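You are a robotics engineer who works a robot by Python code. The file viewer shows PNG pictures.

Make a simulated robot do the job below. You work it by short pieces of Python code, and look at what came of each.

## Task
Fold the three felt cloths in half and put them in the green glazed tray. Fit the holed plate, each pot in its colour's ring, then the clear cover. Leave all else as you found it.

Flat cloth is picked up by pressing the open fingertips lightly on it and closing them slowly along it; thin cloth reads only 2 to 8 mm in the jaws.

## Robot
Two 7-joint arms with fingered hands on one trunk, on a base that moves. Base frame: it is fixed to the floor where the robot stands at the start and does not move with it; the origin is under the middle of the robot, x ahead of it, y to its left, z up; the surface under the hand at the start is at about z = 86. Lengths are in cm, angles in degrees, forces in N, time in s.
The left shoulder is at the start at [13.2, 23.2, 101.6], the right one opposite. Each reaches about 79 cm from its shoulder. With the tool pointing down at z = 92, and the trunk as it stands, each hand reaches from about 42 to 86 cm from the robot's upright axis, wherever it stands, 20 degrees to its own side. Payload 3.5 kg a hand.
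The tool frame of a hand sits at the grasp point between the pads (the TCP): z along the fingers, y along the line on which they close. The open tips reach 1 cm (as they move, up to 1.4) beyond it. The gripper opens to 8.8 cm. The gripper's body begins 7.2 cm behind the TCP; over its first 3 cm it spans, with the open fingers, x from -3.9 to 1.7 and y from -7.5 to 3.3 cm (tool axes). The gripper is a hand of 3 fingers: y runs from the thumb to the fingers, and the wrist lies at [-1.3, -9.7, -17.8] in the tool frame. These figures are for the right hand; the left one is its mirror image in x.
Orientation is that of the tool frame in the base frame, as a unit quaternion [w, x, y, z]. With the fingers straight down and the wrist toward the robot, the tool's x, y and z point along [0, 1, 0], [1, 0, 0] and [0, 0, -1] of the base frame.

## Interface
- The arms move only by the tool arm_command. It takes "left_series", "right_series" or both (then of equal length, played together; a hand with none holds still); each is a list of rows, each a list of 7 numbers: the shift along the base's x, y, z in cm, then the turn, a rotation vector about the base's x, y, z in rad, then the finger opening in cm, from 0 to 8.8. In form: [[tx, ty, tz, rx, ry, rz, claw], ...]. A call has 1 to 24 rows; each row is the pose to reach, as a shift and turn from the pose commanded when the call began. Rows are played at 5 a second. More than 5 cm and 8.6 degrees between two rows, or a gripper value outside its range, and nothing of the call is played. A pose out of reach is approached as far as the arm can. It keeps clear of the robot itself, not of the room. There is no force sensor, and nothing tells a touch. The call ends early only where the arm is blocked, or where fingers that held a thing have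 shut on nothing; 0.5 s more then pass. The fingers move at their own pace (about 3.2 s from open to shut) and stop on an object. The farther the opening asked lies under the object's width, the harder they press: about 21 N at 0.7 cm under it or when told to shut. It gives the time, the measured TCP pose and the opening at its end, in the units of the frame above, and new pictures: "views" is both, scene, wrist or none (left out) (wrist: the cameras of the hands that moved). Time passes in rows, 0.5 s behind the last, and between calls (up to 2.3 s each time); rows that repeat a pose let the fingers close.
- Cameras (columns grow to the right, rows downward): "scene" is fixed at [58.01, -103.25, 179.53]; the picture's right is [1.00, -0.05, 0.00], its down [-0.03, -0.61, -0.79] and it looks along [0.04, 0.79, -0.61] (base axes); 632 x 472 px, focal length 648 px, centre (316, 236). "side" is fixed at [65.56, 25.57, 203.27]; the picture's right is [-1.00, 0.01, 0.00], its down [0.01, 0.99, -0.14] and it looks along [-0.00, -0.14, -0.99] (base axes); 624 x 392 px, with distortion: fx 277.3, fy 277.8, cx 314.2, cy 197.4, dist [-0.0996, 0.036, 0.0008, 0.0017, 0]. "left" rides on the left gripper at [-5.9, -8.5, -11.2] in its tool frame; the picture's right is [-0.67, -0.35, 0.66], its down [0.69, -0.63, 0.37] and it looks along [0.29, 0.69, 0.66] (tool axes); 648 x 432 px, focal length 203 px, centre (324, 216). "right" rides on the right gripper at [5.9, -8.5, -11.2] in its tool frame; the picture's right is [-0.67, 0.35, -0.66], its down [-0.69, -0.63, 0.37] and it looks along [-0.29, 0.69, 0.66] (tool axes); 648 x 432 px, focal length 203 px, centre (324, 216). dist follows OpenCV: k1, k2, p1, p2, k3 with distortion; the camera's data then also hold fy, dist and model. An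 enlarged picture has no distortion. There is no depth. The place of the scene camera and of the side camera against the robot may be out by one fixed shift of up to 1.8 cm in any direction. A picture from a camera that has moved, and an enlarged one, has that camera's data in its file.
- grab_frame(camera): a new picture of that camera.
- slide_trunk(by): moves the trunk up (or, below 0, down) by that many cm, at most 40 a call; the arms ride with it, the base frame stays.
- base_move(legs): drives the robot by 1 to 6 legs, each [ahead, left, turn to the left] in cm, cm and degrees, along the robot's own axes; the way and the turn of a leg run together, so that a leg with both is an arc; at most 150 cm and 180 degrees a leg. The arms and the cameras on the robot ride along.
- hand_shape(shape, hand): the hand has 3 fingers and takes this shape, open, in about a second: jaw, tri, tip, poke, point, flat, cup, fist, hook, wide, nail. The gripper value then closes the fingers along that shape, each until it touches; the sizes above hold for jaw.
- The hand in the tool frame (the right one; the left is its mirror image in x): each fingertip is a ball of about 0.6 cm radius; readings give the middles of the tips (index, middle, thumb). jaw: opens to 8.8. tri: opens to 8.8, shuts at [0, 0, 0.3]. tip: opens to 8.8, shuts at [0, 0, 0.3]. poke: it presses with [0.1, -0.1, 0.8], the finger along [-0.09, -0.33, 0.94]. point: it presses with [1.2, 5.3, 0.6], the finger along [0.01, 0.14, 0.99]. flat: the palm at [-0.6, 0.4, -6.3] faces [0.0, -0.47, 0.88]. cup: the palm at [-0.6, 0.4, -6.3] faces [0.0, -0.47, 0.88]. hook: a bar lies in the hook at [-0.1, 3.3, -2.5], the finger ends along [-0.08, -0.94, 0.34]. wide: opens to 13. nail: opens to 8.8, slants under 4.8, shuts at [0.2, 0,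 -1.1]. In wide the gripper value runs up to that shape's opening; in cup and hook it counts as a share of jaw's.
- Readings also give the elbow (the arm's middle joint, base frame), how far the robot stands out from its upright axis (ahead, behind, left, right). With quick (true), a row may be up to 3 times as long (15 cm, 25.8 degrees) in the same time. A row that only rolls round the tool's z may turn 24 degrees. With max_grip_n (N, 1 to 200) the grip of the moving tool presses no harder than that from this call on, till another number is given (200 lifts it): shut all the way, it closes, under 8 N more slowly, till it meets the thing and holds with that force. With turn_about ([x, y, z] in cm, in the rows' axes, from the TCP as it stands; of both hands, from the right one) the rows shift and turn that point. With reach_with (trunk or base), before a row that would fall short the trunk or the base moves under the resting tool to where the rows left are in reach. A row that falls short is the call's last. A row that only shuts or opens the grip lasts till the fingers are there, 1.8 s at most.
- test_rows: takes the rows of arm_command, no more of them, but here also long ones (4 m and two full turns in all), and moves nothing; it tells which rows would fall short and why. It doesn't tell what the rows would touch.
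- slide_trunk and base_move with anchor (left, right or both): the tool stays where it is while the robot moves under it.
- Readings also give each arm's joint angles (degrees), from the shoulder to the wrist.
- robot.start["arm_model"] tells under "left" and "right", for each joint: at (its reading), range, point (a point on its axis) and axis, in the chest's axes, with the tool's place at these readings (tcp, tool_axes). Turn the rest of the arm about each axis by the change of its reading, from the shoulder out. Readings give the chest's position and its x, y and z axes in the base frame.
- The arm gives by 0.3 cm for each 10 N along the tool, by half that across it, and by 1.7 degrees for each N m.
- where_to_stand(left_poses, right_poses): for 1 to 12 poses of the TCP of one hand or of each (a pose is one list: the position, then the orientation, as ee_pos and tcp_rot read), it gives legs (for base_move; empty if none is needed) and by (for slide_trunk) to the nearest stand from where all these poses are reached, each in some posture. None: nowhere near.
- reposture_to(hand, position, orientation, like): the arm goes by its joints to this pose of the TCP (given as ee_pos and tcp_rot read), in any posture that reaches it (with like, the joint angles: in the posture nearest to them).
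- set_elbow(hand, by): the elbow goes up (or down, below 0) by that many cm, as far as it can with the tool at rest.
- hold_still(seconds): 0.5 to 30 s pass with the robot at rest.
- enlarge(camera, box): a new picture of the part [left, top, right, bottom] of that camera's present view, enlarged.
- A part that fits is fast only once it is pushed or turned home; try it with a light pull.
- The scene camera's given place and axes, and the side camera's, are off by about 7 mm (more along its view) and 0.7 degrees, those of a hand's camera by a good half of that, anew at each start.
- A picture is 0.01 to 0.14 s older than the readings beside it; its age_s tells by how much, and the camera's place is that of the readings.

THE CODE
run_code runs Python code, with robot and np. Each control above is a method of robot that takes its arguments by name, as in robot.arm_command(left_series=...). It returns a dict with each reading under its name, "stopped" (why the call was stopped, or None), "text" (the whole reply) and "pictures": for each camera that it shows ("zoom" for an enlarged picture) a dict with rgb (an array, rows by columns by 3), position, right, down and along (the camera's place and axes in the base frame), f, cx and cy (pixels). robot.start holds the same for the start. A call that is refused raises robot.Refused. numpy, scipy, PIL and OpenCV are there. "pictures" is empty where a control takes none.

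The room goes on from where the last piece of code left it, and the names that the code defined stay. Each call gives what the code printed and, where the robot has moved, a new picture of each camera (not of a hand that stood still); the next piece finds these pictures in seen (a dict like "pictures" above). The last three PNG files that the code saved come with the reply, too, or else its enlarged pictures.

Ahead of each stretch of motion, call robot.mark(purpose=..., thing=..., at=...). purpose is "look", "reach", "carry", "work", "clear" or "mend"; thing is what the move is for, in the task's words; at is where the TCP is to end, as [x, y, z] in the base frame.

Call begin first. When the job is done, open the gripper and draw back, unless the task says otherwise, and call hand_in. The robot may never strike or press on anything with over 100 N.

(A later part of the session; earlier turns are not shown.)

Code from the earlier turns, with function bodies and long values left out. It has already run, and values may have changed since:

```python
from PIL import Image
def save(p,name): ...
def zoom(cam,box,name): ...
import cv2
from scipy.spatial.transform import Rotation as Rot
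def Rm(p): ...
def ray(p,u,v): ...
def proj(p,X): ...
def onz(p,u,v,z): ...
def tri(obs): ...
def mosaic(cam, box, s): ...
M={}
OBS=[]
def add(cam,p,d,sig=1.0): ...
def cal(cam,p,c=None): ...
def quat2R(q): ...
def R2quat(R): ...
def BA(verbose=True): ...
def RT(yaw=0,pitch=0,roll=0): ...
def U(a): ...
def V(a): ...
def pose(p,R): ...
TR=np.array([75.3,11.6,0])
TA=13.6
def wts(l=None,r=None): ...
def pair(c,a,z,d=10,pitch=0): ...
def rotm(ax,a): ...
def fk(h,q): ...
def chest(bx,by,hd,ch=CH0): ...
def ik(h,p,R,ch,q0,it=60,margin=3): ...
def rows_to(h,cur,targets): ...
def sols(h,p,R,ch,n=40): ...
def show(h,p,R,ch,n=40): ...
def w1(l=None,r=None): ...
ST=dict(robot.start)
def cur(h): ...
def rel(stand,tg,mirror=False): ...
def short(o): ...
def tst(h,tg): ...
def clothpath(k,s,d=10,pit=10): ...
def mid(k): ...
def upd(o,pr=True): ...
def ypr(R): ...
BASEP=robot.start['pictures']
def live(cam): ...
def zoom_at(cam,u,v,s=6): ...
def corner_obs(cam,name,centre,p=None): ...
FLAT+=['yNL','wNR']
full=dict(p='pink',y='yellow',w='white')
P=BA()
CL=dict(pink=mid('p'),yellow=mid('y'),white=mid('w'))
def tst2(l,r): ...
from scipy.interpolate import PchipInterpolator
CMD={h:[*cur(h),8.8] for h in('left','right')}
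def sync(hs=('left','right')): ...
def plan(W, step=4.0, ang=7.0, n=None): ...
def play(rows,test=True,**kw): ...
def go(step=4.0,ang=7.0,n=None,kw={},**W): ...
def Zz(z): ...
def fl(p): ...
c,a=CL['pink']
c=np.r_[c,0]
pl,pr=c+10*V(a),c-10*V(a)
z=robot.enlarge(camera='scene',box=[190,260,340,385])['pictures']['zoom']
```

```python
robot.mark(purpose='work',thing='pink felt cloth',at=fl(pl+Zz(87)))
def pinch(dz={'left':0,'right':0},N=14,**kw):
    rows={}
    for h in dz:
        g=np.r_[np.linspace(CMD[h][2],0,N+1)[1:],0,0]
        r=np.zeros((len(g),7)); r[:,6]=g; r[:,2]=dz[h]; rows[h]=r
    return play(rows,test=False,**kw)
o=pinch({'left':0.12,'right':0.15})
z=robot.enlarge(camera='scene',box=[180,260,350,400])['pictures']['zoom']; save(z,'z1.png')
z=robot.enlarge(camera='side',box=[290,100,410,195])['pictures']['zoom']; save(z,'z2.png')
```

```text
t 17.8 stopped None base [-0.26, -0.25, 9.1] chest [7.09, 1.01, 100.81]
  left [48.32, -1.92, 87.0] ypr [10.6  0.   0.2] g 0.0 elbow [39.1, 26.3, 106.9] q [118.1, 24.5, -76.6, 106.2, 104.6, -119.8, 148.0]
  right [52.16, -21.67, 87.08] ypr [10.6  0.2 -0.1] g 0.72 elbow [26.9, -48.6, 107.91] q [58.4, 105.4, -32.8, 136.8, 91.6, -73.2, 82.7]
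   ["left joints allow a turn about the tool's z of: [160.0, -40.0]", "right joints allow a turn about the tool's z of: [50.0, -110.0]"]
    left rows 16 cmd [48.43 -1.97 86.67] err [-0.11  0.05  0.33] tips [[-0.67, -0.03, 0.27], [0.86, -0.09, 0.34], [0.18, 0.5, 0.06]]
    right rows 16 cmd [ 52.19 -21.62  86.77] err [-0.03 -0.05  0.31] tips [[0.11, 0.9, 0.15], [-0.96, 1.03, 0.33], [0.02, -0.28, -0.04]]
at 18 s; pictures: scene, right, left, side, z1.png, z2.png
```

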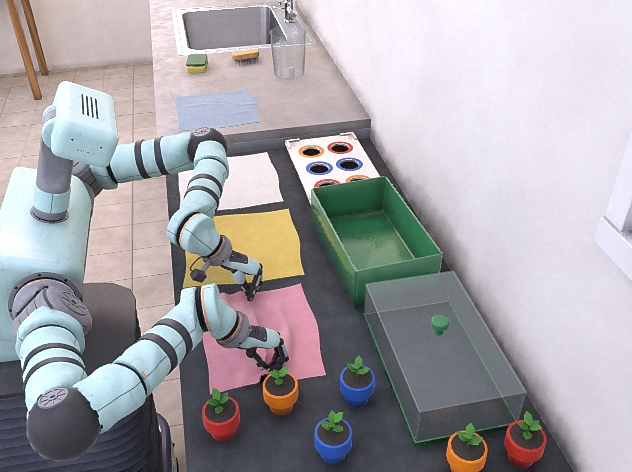

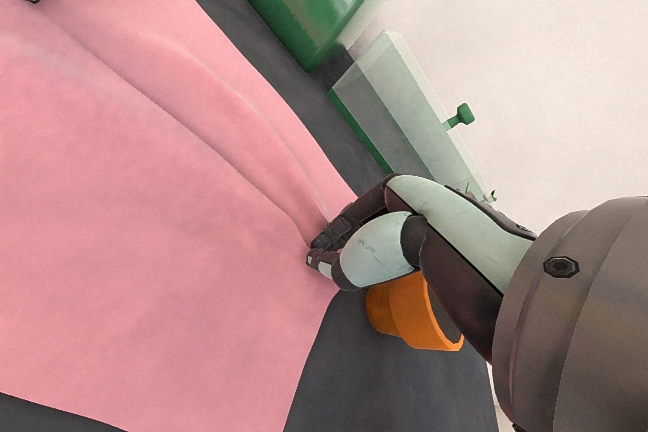

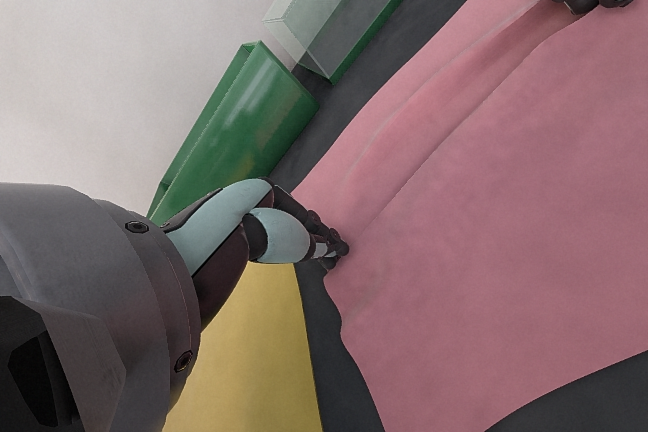

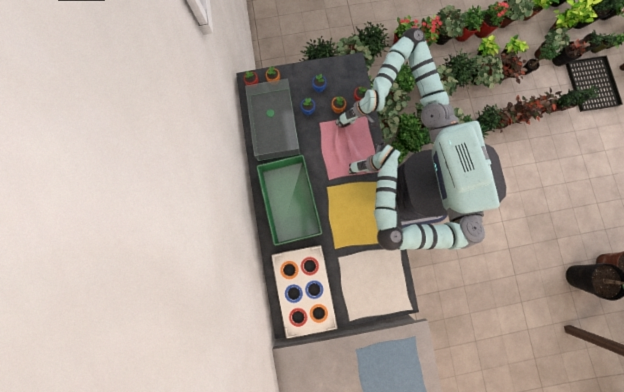

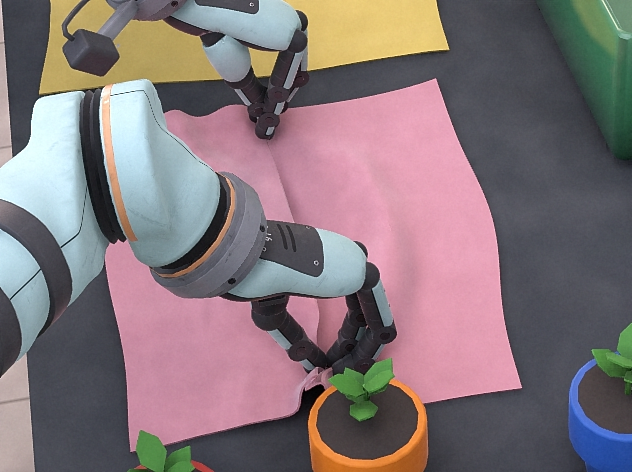

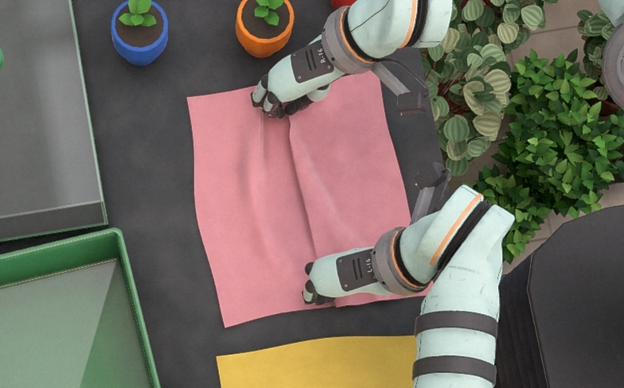

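```python
save(zoom_at('left',335,255,5),'z1.png'); save(zoom_at('right',320,250,5),'z2.png'); save(zoom_at('scene',245,293,6),'z3.png')
```

```text
at 21 s; pictures: z1.png, z2.png, z3.png
```

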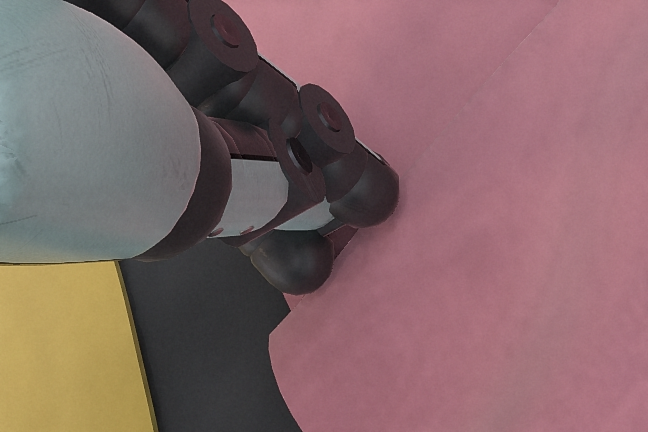

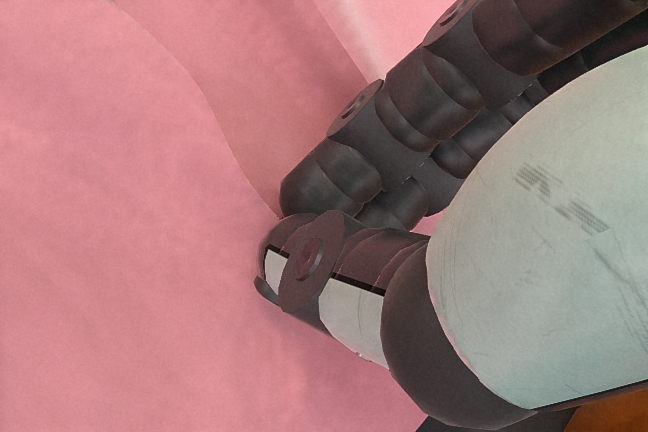

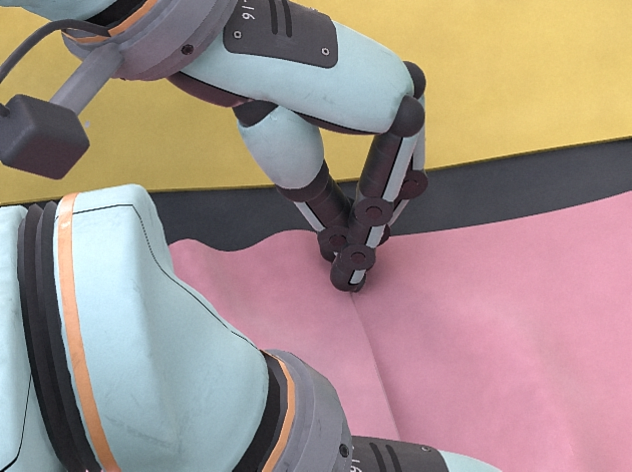

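```python
def ortho(p,cam,z,c,a,hw,hh,s=16,grid=2,marks=()):
    # top view of plane z round c; up = +u (angle a), left = +v
    q=cal(cam,p); W,H=int(2*hw*s),int(2*hh*s)
    uu,vv=np.meshgrid(np.arange(W)+.5,np.arange(H)+.5)
    X=np.r_[c[:2],z]+((H/2-vv)/s)[...,None]*U(a)+((W/2-uu)/s)[...,None]*V(a)
    px=proj(q,X.reshape(-1,3)).reshape(H,W,2).astype(np.float32)-.5
    px[((X-q['position'])@q['along'])<=0]=-10
    im=cv2.remap(np.asarray(p['rgb']).astype(np.uint8),px[...,0],px[...,1],cv2.INTER_CUBIC)
    if grid:
        for k in np.arange(-int(hw/grid),int(hw/grid)+1)*grid:
            x=int(W/2-k*s); cv2.line(im,(x,0),(x,6),(255,255,0),1); cv2.putText(im,'%g'%k,(x-8,18),0,.35,(255,255,0),1)
            for j in np.arange(-int(hh/grid),int(hh/grid)+1)*grid: cv2.circle(im,(x,int(H/2-j*s)),1,(0,255,255),-1)
        for j in np.arange(-int(hh/grid),int(hh/grid)+1)*grid: cv2.putText(im,'%g'%j,(2,int(H/2-j*s)+4),0,.35,(255,255,0),1)
    for m in marks:
        d=np.r_[m[:2],0]-np.r_[c[:2],0]; cv2.drawMarker(im,(int(W/2-d@V(a)*s),int(H/2-d@U(a)*s)),(255,0,0),0,10,1)
    return im
def sv(im,name): Image.fromarray(im).save(name)
ml=mosaic('left',[240,0,648,432],2); mr=mosaic('right',[0,0,400,432],2); ms=mosaic('side',[300,105,400,190],5)
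sv(np.hstack([ortho(ml,'left',86.1,c,a,17,17),ortho(mr,'right',86.1,c,a,17,17)]),'z1.png'); sv(ortho(ms,'side',86.1,c,a,17,17),'z2.png')
```

```text
at 26 s; pictures: z1.png, z2.png
```

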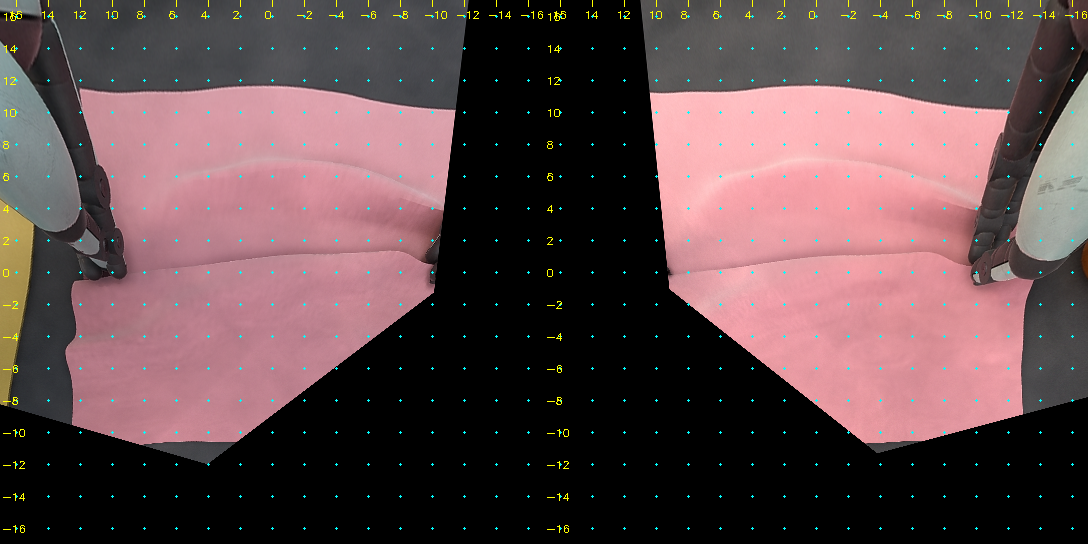

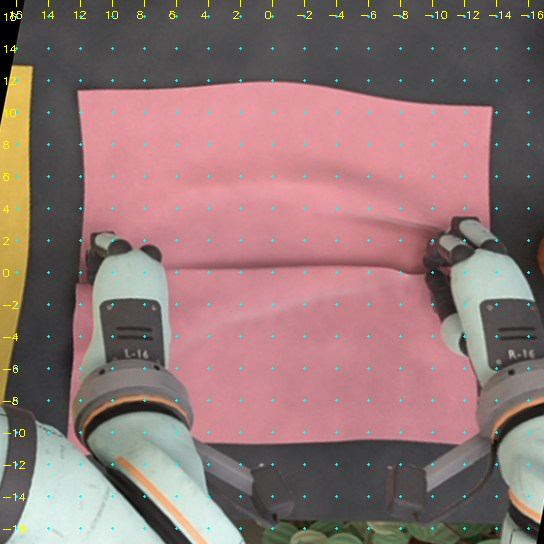

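```python
save(zoom_at('scene',272,365,6),'z1.png'); save(zoom_at('left',590,30,6),'z2.png'); save(zoom_at('right',40,30,6),'z3.png')
```

```text
at 28 s; pictures: z1.png, z2.png, z3.png
```

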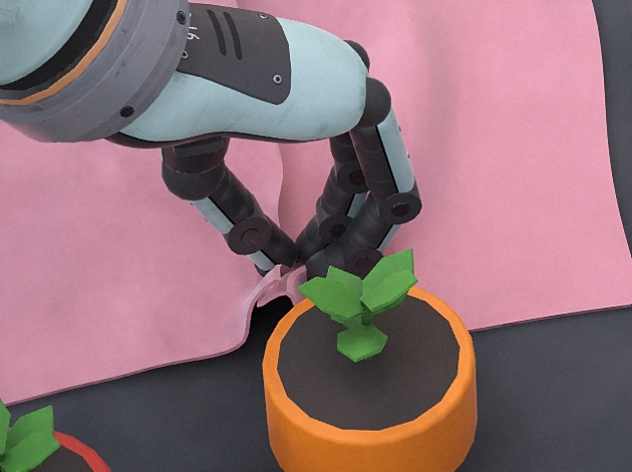

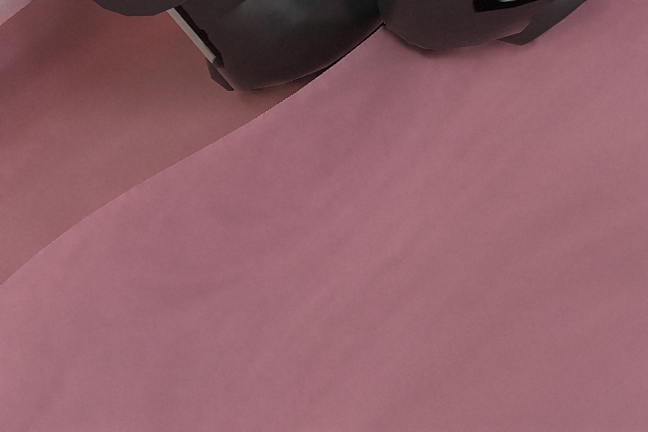

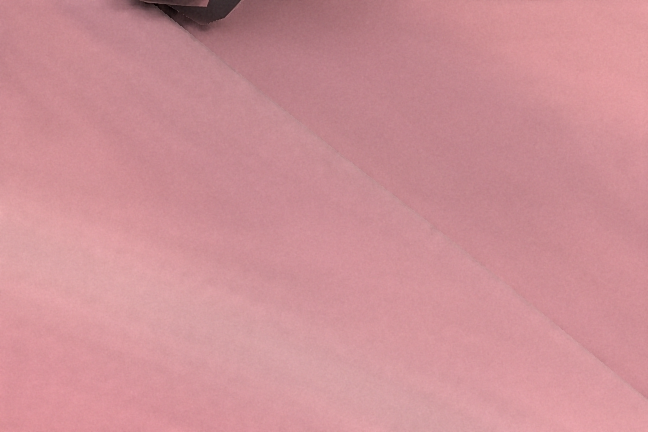

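```python
robot.mark(purpose='mend',thing='pink felt cloth',at=fl(pl+Zz(87)))
pl2=pl-0.5*U(a)-0.5*V(a)
o=go(left=[(pl+Zz(88.0),RT(a),1.0),(pl2+Zz(88.3),RT(a,1.5),4.6),(pl2+Zz(88.2),RT(a,1.5),4.6),(pl2+Zz(86.6),RT(a,1.5),4.6)],n=[2,6,2,3])
o=pinch({'left':0.0},N=10)
save(zoom_at('left',335,255,4),'z1.png'); save(zoom_at('scene',245,293,6),'z3.png')
```

```text
t 31.4 stopped None base [-0.26, -0.24, 9.1] chest [7.03, 1.01, 100.86]
  left [47.87, -2.55, 87.09] ypr [10.8  1.5 -0.2] g 4.43 elbow [39.1, 25.5, 107.1] q [118.9, 23.2, -77.2, 106.6, 104.3, -121.0, 150.9]
  right [52.14, -21.67, 87.09] ypr [10.6  0.2 -0.1] g 0.72 elbow [26.9, -48.6, 107.91] q [58.3, 105.2, -32.8, 136.8, 91.4, -73.2, 82.7]
   ["left joints allow a turn about the tool's z of: [170.0, -30.0]"]
    left rows 13 cmd [48.03 -2.56 86.6 ] err [-0.16  0.01  0.49] tips [[-0.55, 2.9, 0.42], [0.86, 2.87, 0.23], [0.0, -2.95, 0.3]]
t 34.5 stopped None base [-0.26, -0.24, 9.1] chest [7.03, 1.01, 100.85]
  left [47.84, -2.49, 86.94] ypr [10.9  1.6 -0.2] g 0.68 elbow [39.1, 25.5, 107.0] q [118.8, 23.2, -77.4, 106.8, 104.1, -121.0, 151.1]
  right [52.15, -21.66, 87.08] ypr [10.6  0.2 -0.1] g 0.72 elbow [26.9, -48.6, 107.91] q [58.3, 105.2, -32.8, 136.8, 91.4, -73.2, 82.7]
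   ["left joints allow a turn about the tool's z of: [170.0, -30.0]"]
    left rows 12 cmd [48.03 -2.56 86.6 ] err [-0.19  0.07  0.34] tips [[-0.62, 0.81, 0.29], [0.87, 0.83, 0.23], [-0.24, -0.19, -0.04]]
at 35 s; pictures: scene, left, side, z1.png, z3.png
```

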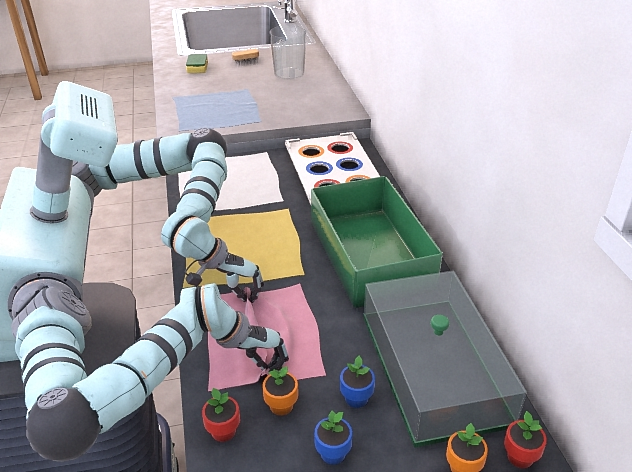

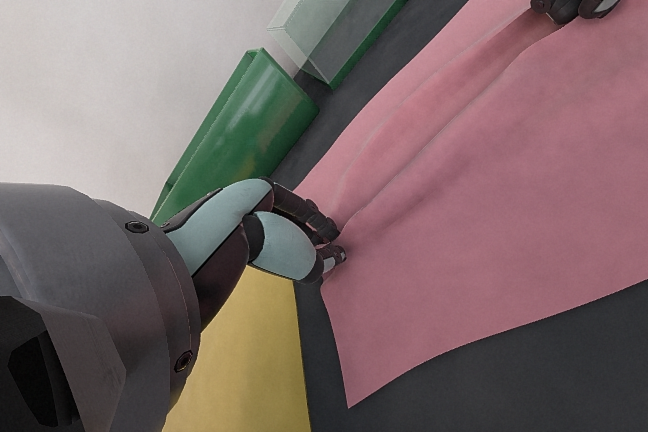

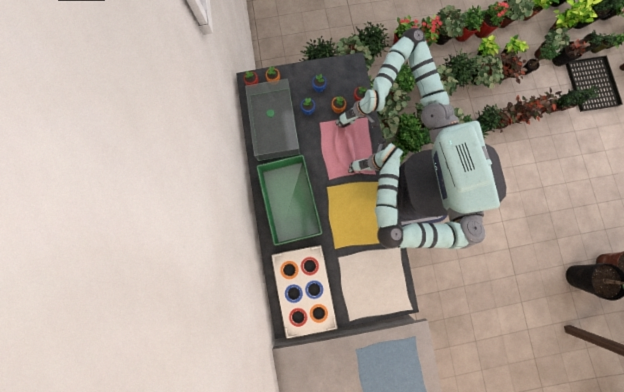

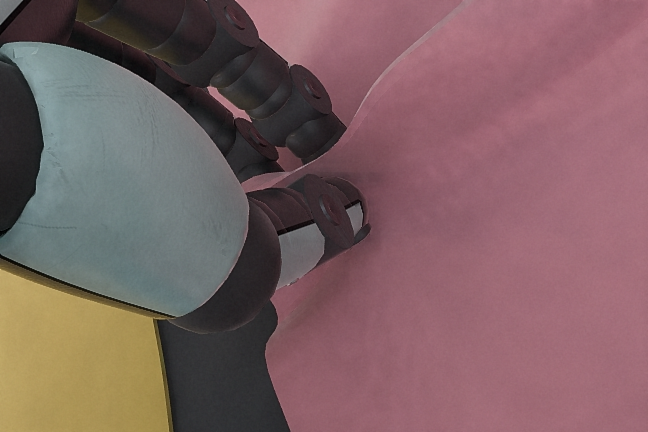

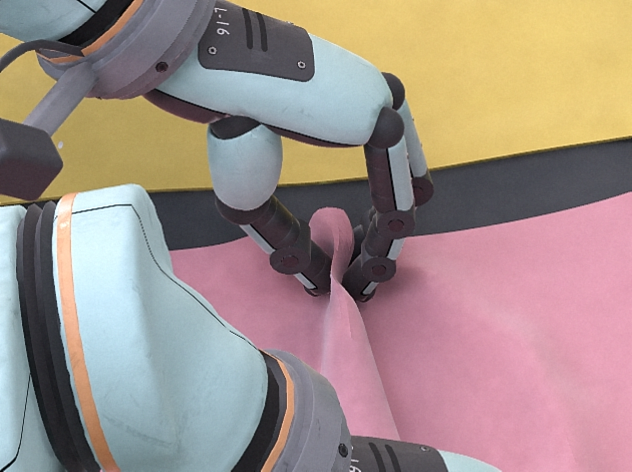

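```python
def mos(cam,box,s): return mosaic(cam,box,s)
ml=live('left'); mr=live('right'); ms=mosaic('side',[300,105,400,190],5)
sv(np.hstack([ortho(ml,'left',86.1,c,a,17,17),ortho(ms,'side',86.1,c,a,17,17)]),'z1.png')
```

```text
at 35 s; pictures: z1.png
```

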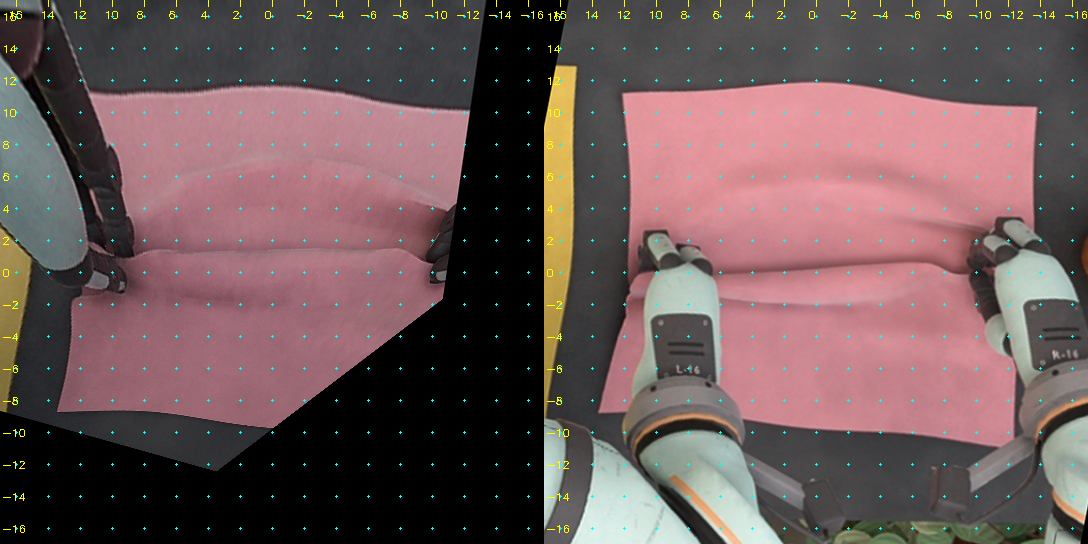

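```python
robot.mark(purpose='mend',thing='pink felt cloth',at=fl(pl2+Zz(87)))
pl3=pl2+2.1*U(a)
o=go(left=[(pl2+Zz(87.8),RT(a,0),0.0),(pl3+Zz(87.9),RT(a,-2),3.5),(pl3+Zz(87.8),RT(a,-2),3.5),(pl3+Zz(86.6),RT(a,-2),3.5)],n=[2,6,2,3])
ml=live('left'); sv(ortho(ml,'left',86.1,c,a,17,17),'z1.png'); save(zoom_at('scene',250,293,6),'z3.png')
```

```text
t 37.5 stopped None base [-0.26, -0.24, 9.1] chest [7.04, 1.01, 100.86]
  left [50.01, -2.11, 87.07] ypr [10.8 -1.6 -0.1] g 3.42 elbow [39.2, 26.2, 106.1] q [116.5, 23.9, -75.1, 101.5, 103.5, -118.6, 143.1]
  right [52.14, -21.67, 87.09] ypr [10.6  0.2 -0.1] g 0.72 elbow [26.9, -48.6, 107.91] q [58.3, 105.3, -32.8, 136.8, 91.4, -73.2, 82.7]
   ["left joints allow a turn about the tool's z of: [160.0, -40.0]"]
    left rows 13 cmd [50.09 -2.16 86.6 ] err [-0.08  0.05  0.47] tips [[-0.46, 2.34, 0.24], [0.83, 2.28, 0.3], [-0.06, -2.34, 0.14]]
at 38 s; pictures: scene, left, side, z1.png, z3.png
```

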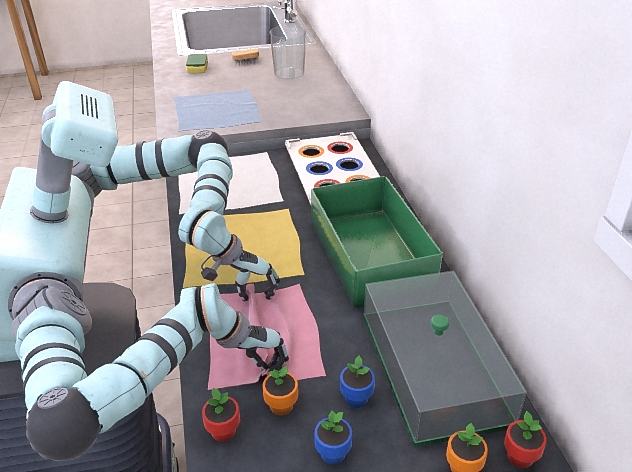

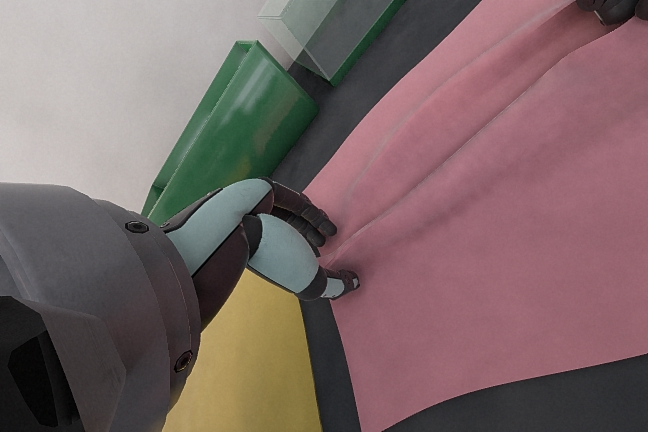

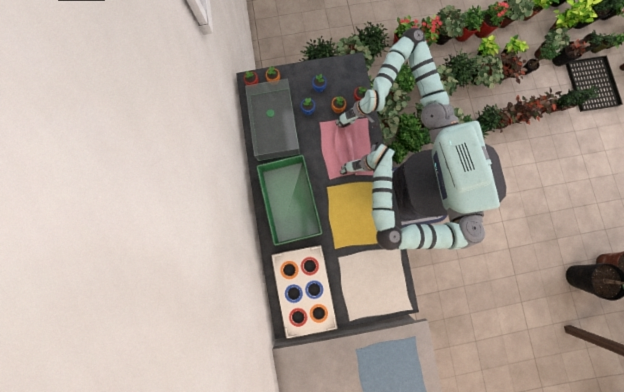

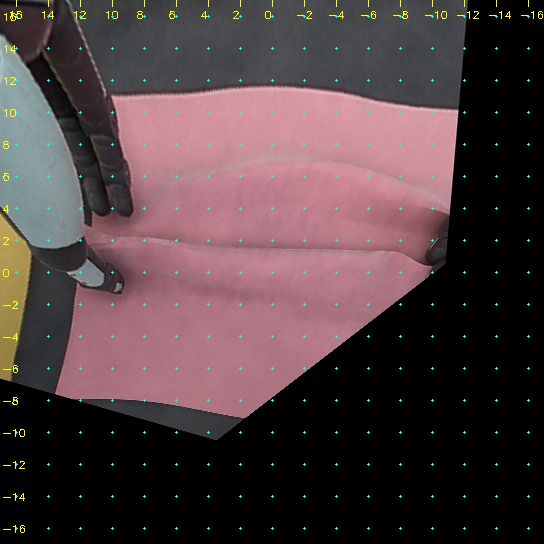

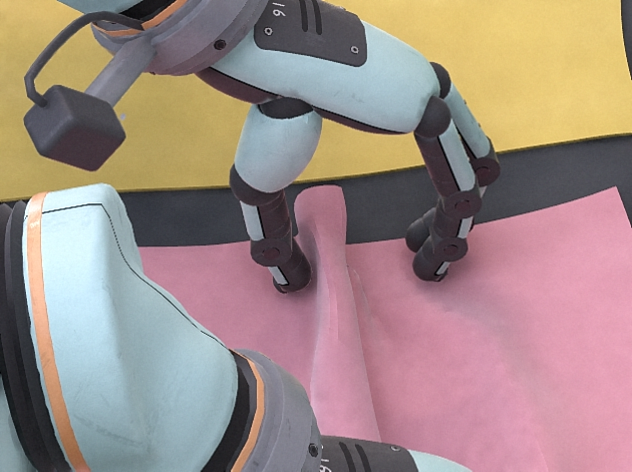

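```python
o=go(left=[(pl2+0.2*U(a)+Zz(86.6),RT(a,-1),0.0),(pl2+0.2*U(a)+Zz(86.6),RT(a,-1),0.0)],n=[10,2],kw=dict(test=False))
ml=live('left'); ms=mosaic('side',[300,105,400,190],5)
sv(np.hstack([ortho(ml,'left',86.1,c,a,17,17),ortho(ms,'side',86.1,c,a,17,17)]),'z1.png'); save(zoom_at('scene',250,293,6),'z3.png')
```

```text
t 40.4 stopped None base [-0.26, -0.25, 9.1] chest [7.05, 0.98, 100.85]
  left [48.11, -2.51, 87.03] ypr [10.9 -1.2 -0.2] g 0.54 elbow [39.1, 25.8, 107.0] q [118.6, 23.7, -76.7, 105.0, 105.4, -119.1, 148.0]
  right [52.15, -21.68, 87.09] ypr [10.6  0.2 -0.1] g 0.72 elbow [26.9, -48.6, 107.91] q [58.3, 105.2, -32.8, 136.8, 91.5, -73.3, 82.7]
   ["left joints allow a turn about the tool's z of: [160.0, -30.0]"]
    left rows 12 cmd [48.23 -2.52 86.6 ] err [-0.12  0.01  0.43] tips [[-0.39, 0.98, 0.33], [1.0, 0.9, 0.19], [0.1, 0.21, -0.09]]
at 41 s; pictures: scene, left, side, z1.png, z3.png
```

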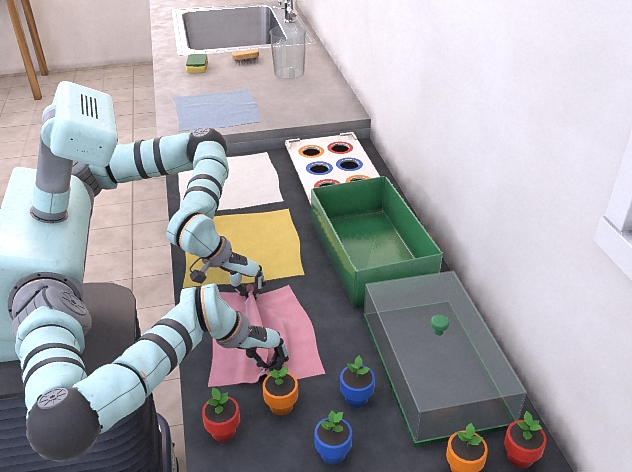

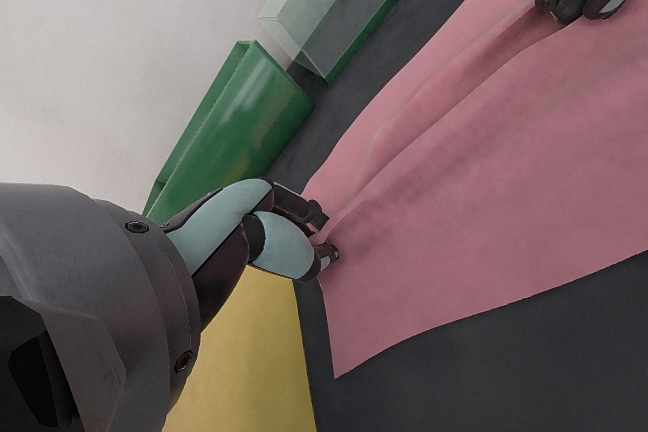

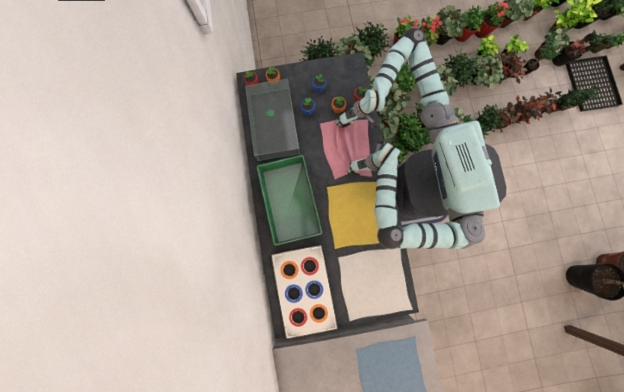

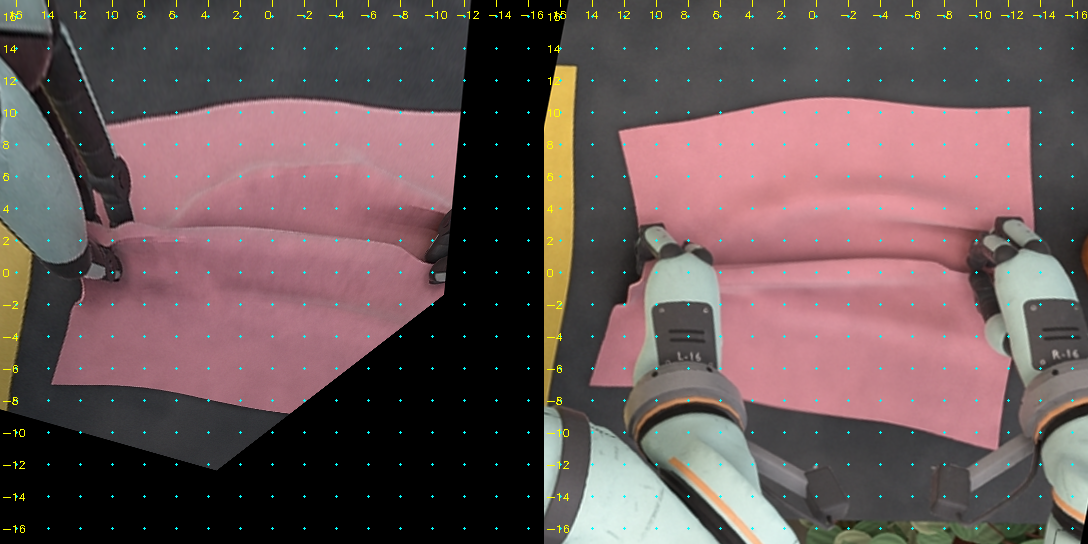

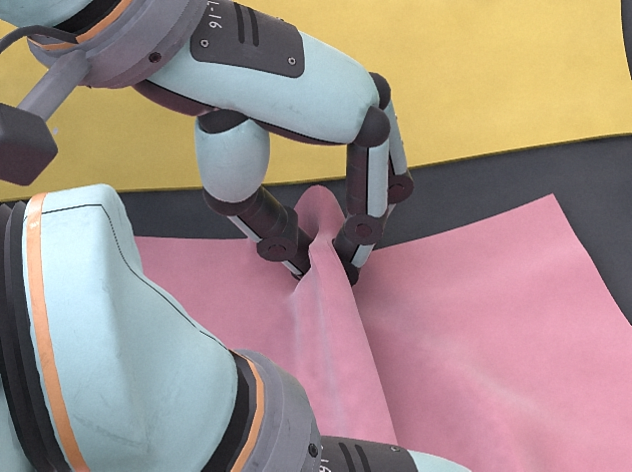

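```python
m=c+5*U(a)+8*V(a)
robot.mark(purpose='work',thing='pink felt cloth',at=fl(m+9.5*V(a)+Zz(103)))
o=go(left=[(pl2+Zz(92),RT(a,0),0),(pl2+0.5*U(a)+0.5*V(a)+Zz(97),RT(a,2),0),(m+9.5*V(a)+Zz(103),RT(a,8),0)],
     right=[(pr+Zz(93),RT(a,0),0),(pr+0.5*U(a)+0.5*V(a)+Zz(99),RT(a,2),0),(m-10*V(a)+Zz(105.3),RT(a,8),0)],step=[2,2.5,3])
save(zoom_at('scene',270,220,3),'z3.png')
```

```text
t 44.7 stopped None base [-0.26, -0.24, 9.1] chest [7.23, 1.04, 100.74]
  left [51.8, 6.35, 103.17] ypr [10.7  7.9  0.2] g 0.36 elbow [35.4, 33.4, 114.6] q [128.4, 41.9, -66.0, 106.2, 116.3, -126.8, 135.2]
  right [55.56, -12.86, 105.37] ypr [10.7  7.9 -0.2] g 0.29 elbow [38.1, -41.1, 108.4] q [101.6, 79.9, -37.3, 120.5, 118.3, -119.1, 100.8]
   ["left joints allow a turn about the tool's z of: [130.0, -60.0]", "right joints allow a turn about the tool's z of: [80.0, -90.0]"]
    left rows 11 cmd [ 51.93   6.33 103.  ] err [-0.13  0.02  0.17] tips [[-0.86, 0.51, 0.19], [1.07, 0.89, 0.28], [0.15, 0.14, -0.16]]
    right rows 11 cmd [ 55.59 -12.82 105.3 ] err [-0.03 -0.04  0.07] tips [[0.49, 0.9, 0.34], [-1.03, 0.53, 0.14], [0.25, -0.02, -0.03]]
at 45 s; pictures: scene, right, left, side, z3.png
```

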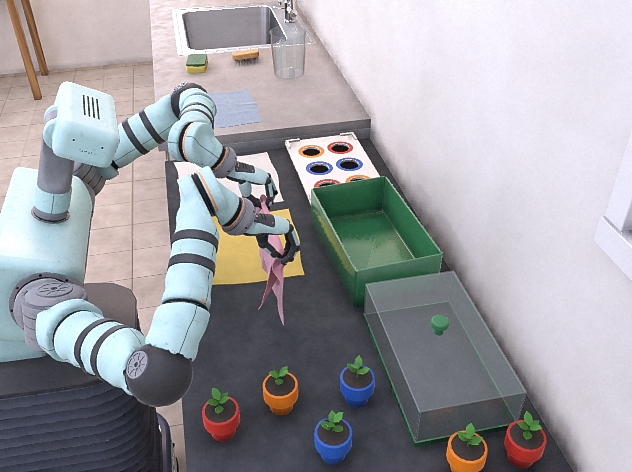

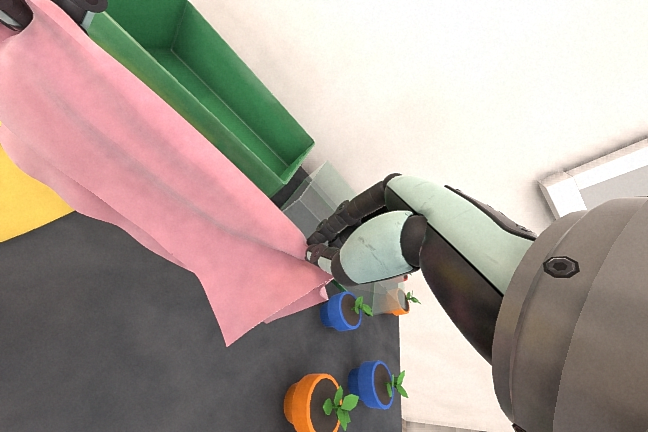

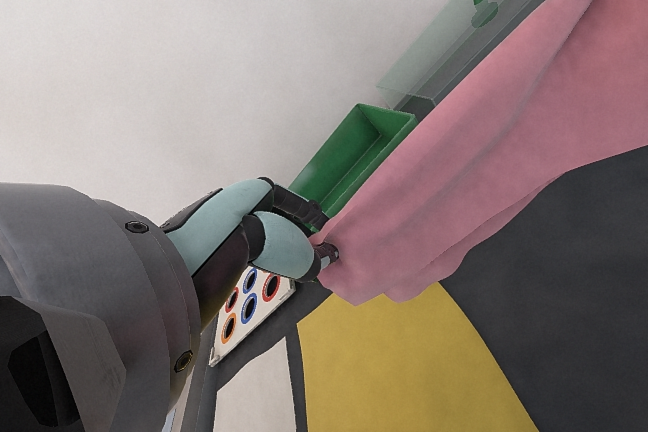

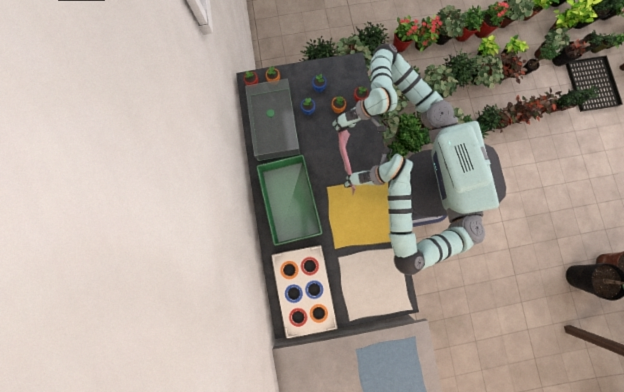

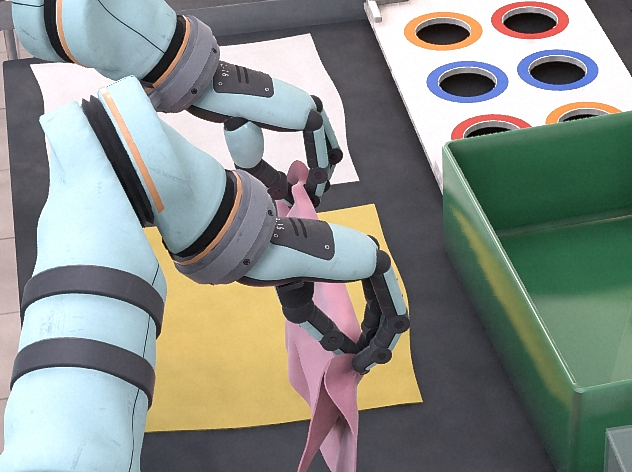

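```python
sc,rr,ll,sd=[cal(k,seen[k]) for k in('scene','right','left','side')]
for n,ob in dict(nearR=[(sc,259,309),(rr,226,346)],farR=[(sc,282,325),(rr,265,322)]).items():
    X,e=tri(ob); d=X-CMD['right'][0]; print(n,X,e,'rel u,v,z',d@U(a),d@V(a),d[2])
def crop(p,box,s):
    im=np.asarray(p['rgb']).astype(np.uint8)[box[1]:box[3],box[0]:box[2]]; return cv2.resize(im,None,fx=s,fy=s,interpolation=cv2.INTER_CUBIC)
sv(crop(seen['scene'],[220,170,330,340],5),'z1.png')
S=cal('side',M['side']); C=cal('scene',M['scene']); L=cal('left',M['left']); Rr=cal('right',M['right'])
TC={}
for n,ob in dict(NR=[(S,313,439),(C,589,457),(L,718,99)],FR=[(S,125,482),(C,849,400),(L,452,153)],FL=[(S,196,802),(C,679,168),(L,211,515)],NL=[(S,390,755),(C,452,206),(L,355,607)]).items():
    TC[n]=tri(ob)[0]
print(TC, np.mean(list(TC.values()),0))
sv(ortho(M['side'],'side',95.6,TR,TA,18,12,s=24,grid=1),'z2.png')
```

```text
nearR [ 50.98 -14.74  94.97] [0.07 0.07] rel u,v,z -4.889274220332124 -1.0235205966422278 -10.326052128993922
farR [ 55.32 -17.12  93.05] [0.12 0.12] rel u,v,z -1.0741566539755385 -4.178449719818245 -12.246829747256001
{'NR': array([69.94, -5.96, 95.65]), 'FR': array([88.1 , -1.6 , 95.82]), 'FL': array([80.77, 29.31, 95.54]), 'NL': array([62.42, 24.88, 95.72])} [75.31 11.66 95.68]
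at 45 s; pictures: z1.png, z2.png
```

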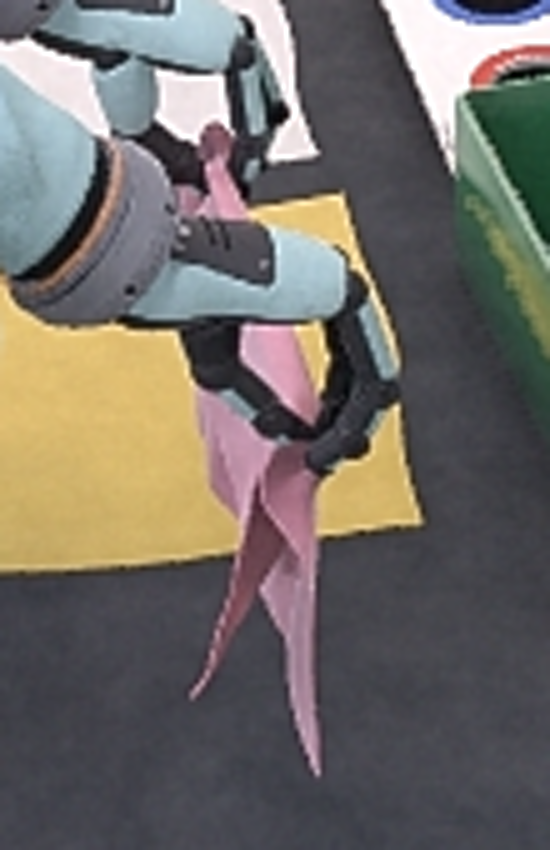

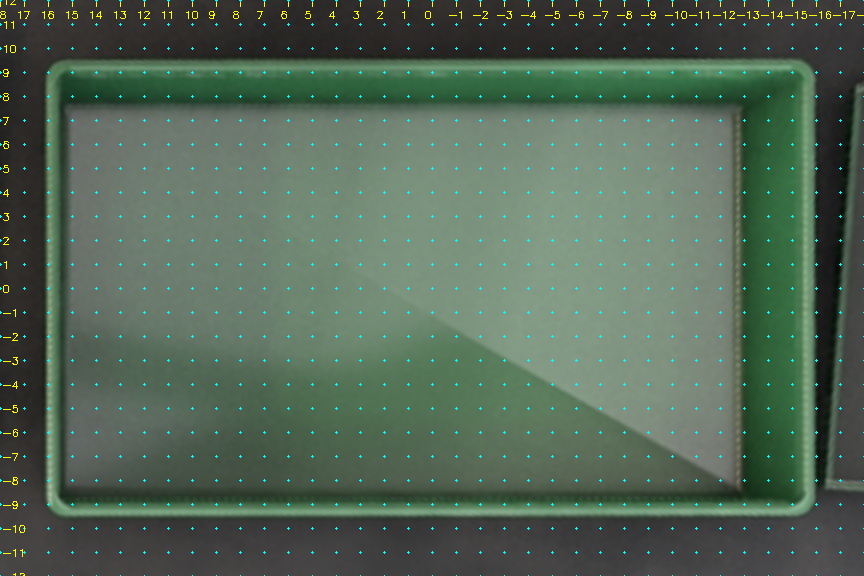

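```python
TR=np.array([75.31,11.66,0]); TA=13.6
def T(u,v,z): return TR+u*U(TA)+v*V(TA)+Zz(z)
robot.mark(purpose='carry',thing='pink felt cloth',at=fl(T(4.7,-9.5,88.4)))
vl,vr=9.85,-9.5
o=go(left =[(T(-12.5,vl-.5,102),RT(TA,12),0),(T(-6.2,vl,99.6),RT(TA,12),0),(T(-2.7,vl,94.6),RT(TA,9),0),(T(0,vl,90.6),RT(TA,3),0),(T(2.0,vl,88.4),RT(TA,-3),0)],
     right=[(T(-12.5,vr-.5,104.5),RT(TA,12),0),(T(-5.2,vr,101.3),RT(TA,14),0),(T(-1,vr,95.3),RT(TA,13),0),(T(2.3,vr,90.7),RT(TA,11),0),(T(4.7,vr,88.4),RT(TA,10),0)],step=[3.6,3,2.5,2,1.3])
save(zoom_at('side',292,200,3),'z3.png')
```

```text
t 50.0 stopped None base [-0.26, -0.24, 9.1] chest [7.35, 1.16, 100.76]
  left [74.76, 21.68, 88.6] ypr [13.6 -2.8  0. ] g 0.36 elbow [39.0, 31.0, 101.8] q [105.3, 29.6, -54.4, 45.3, 80.6, -90.8, 67.8]
  right [82.06, 3.44, 88.46] ypr [13.4 10.1  0.4] g 0.29 elbow [46.7, -17.6, 99.2] q [100.2, 28.1, -45.7, 44.3, 63.5, -72.6, 51.5]
   ["left joints allow a turn about the tool's z of: [40.0, -30.0]", "right joints allow a turn about the tool's z of: [30.0, -30.0]"]
    left rows 17 cmd [74.94 21.7  88.4 ] err [-0.18 -0.02  0.2 ] tips [[-0.86, 0.51, 0.19], [1.07, 0.89, 0.28], [0.15, 0.14, -0.16]]
    right rows 17 cmd [82.11  3.53 88.4 ] err [-0.05 -0.09  0.06] tips [[0.49, 0.9, 0.34], [-1.03, 0.53, 0.14], [0.25, -0.02, -0.03]]
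at 50 s; pictures: scene, right, left, side, z3.png
```

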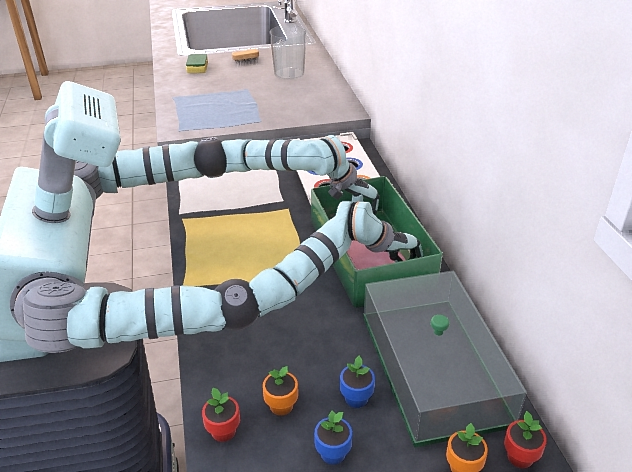

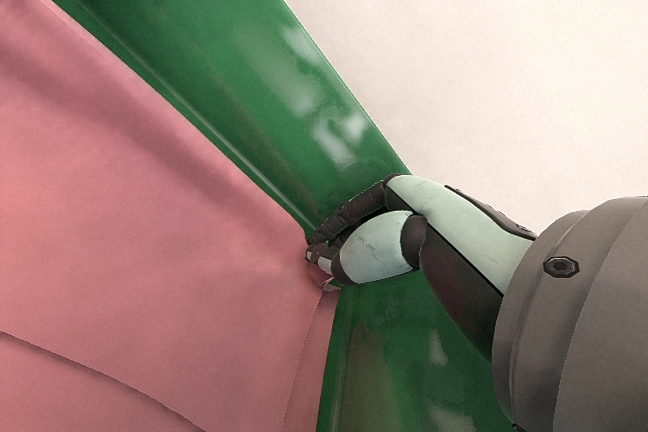

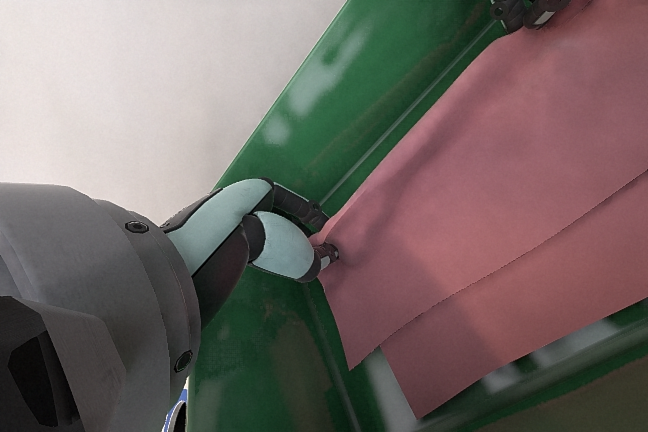

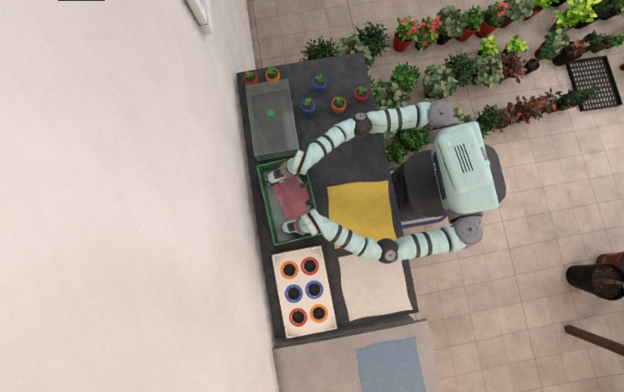

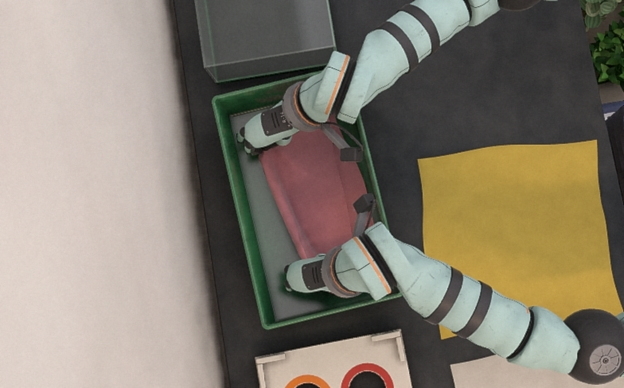

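```python
o=robot.test_rows(left_series=[[0,0,0,0,0,0,0]]); print(o['text'][:200])
ml=live('left'); mr=live('right'); ms=mosaic('side',[250,150,335,250],5)
sv(np.hstack([ortho(ml,'left',86.8,TR,TA,17,11,s=18),ortho(mr,'right',86.8,TR,TA,17,11,s=18)]),'z1.png'); sv(ortho(ms,'side',86.8,TR,TA,18,12,s=22),'z2.png')
print(CMD)
```

```text
every row is in reach
left fingertips at the last pose, as now bent (base frame): [[75.5, 21.0, 88.3], [75.4, 23.0, 88.2], [74.9, 21.9, 88.7]]
{'left': [array([74.94, 21.7 , 88.4 ]), array([[-0.24,  0.97, -0.05],
       [ 0.97,  0.23, -0.01],
       [-0.  , -0.05, -1.  ]]), 0.0], 'right': [array([82.11,  3.53, 88.4 ]), array([[-0.24,  0.96,  0.17],
       [ 0.97,  0.23,  0.04],
       [-0.  ,  0.17, -0.98]]), 0.0]}
at 50 s; pictures: scene, side, z1.png, z2.png
```

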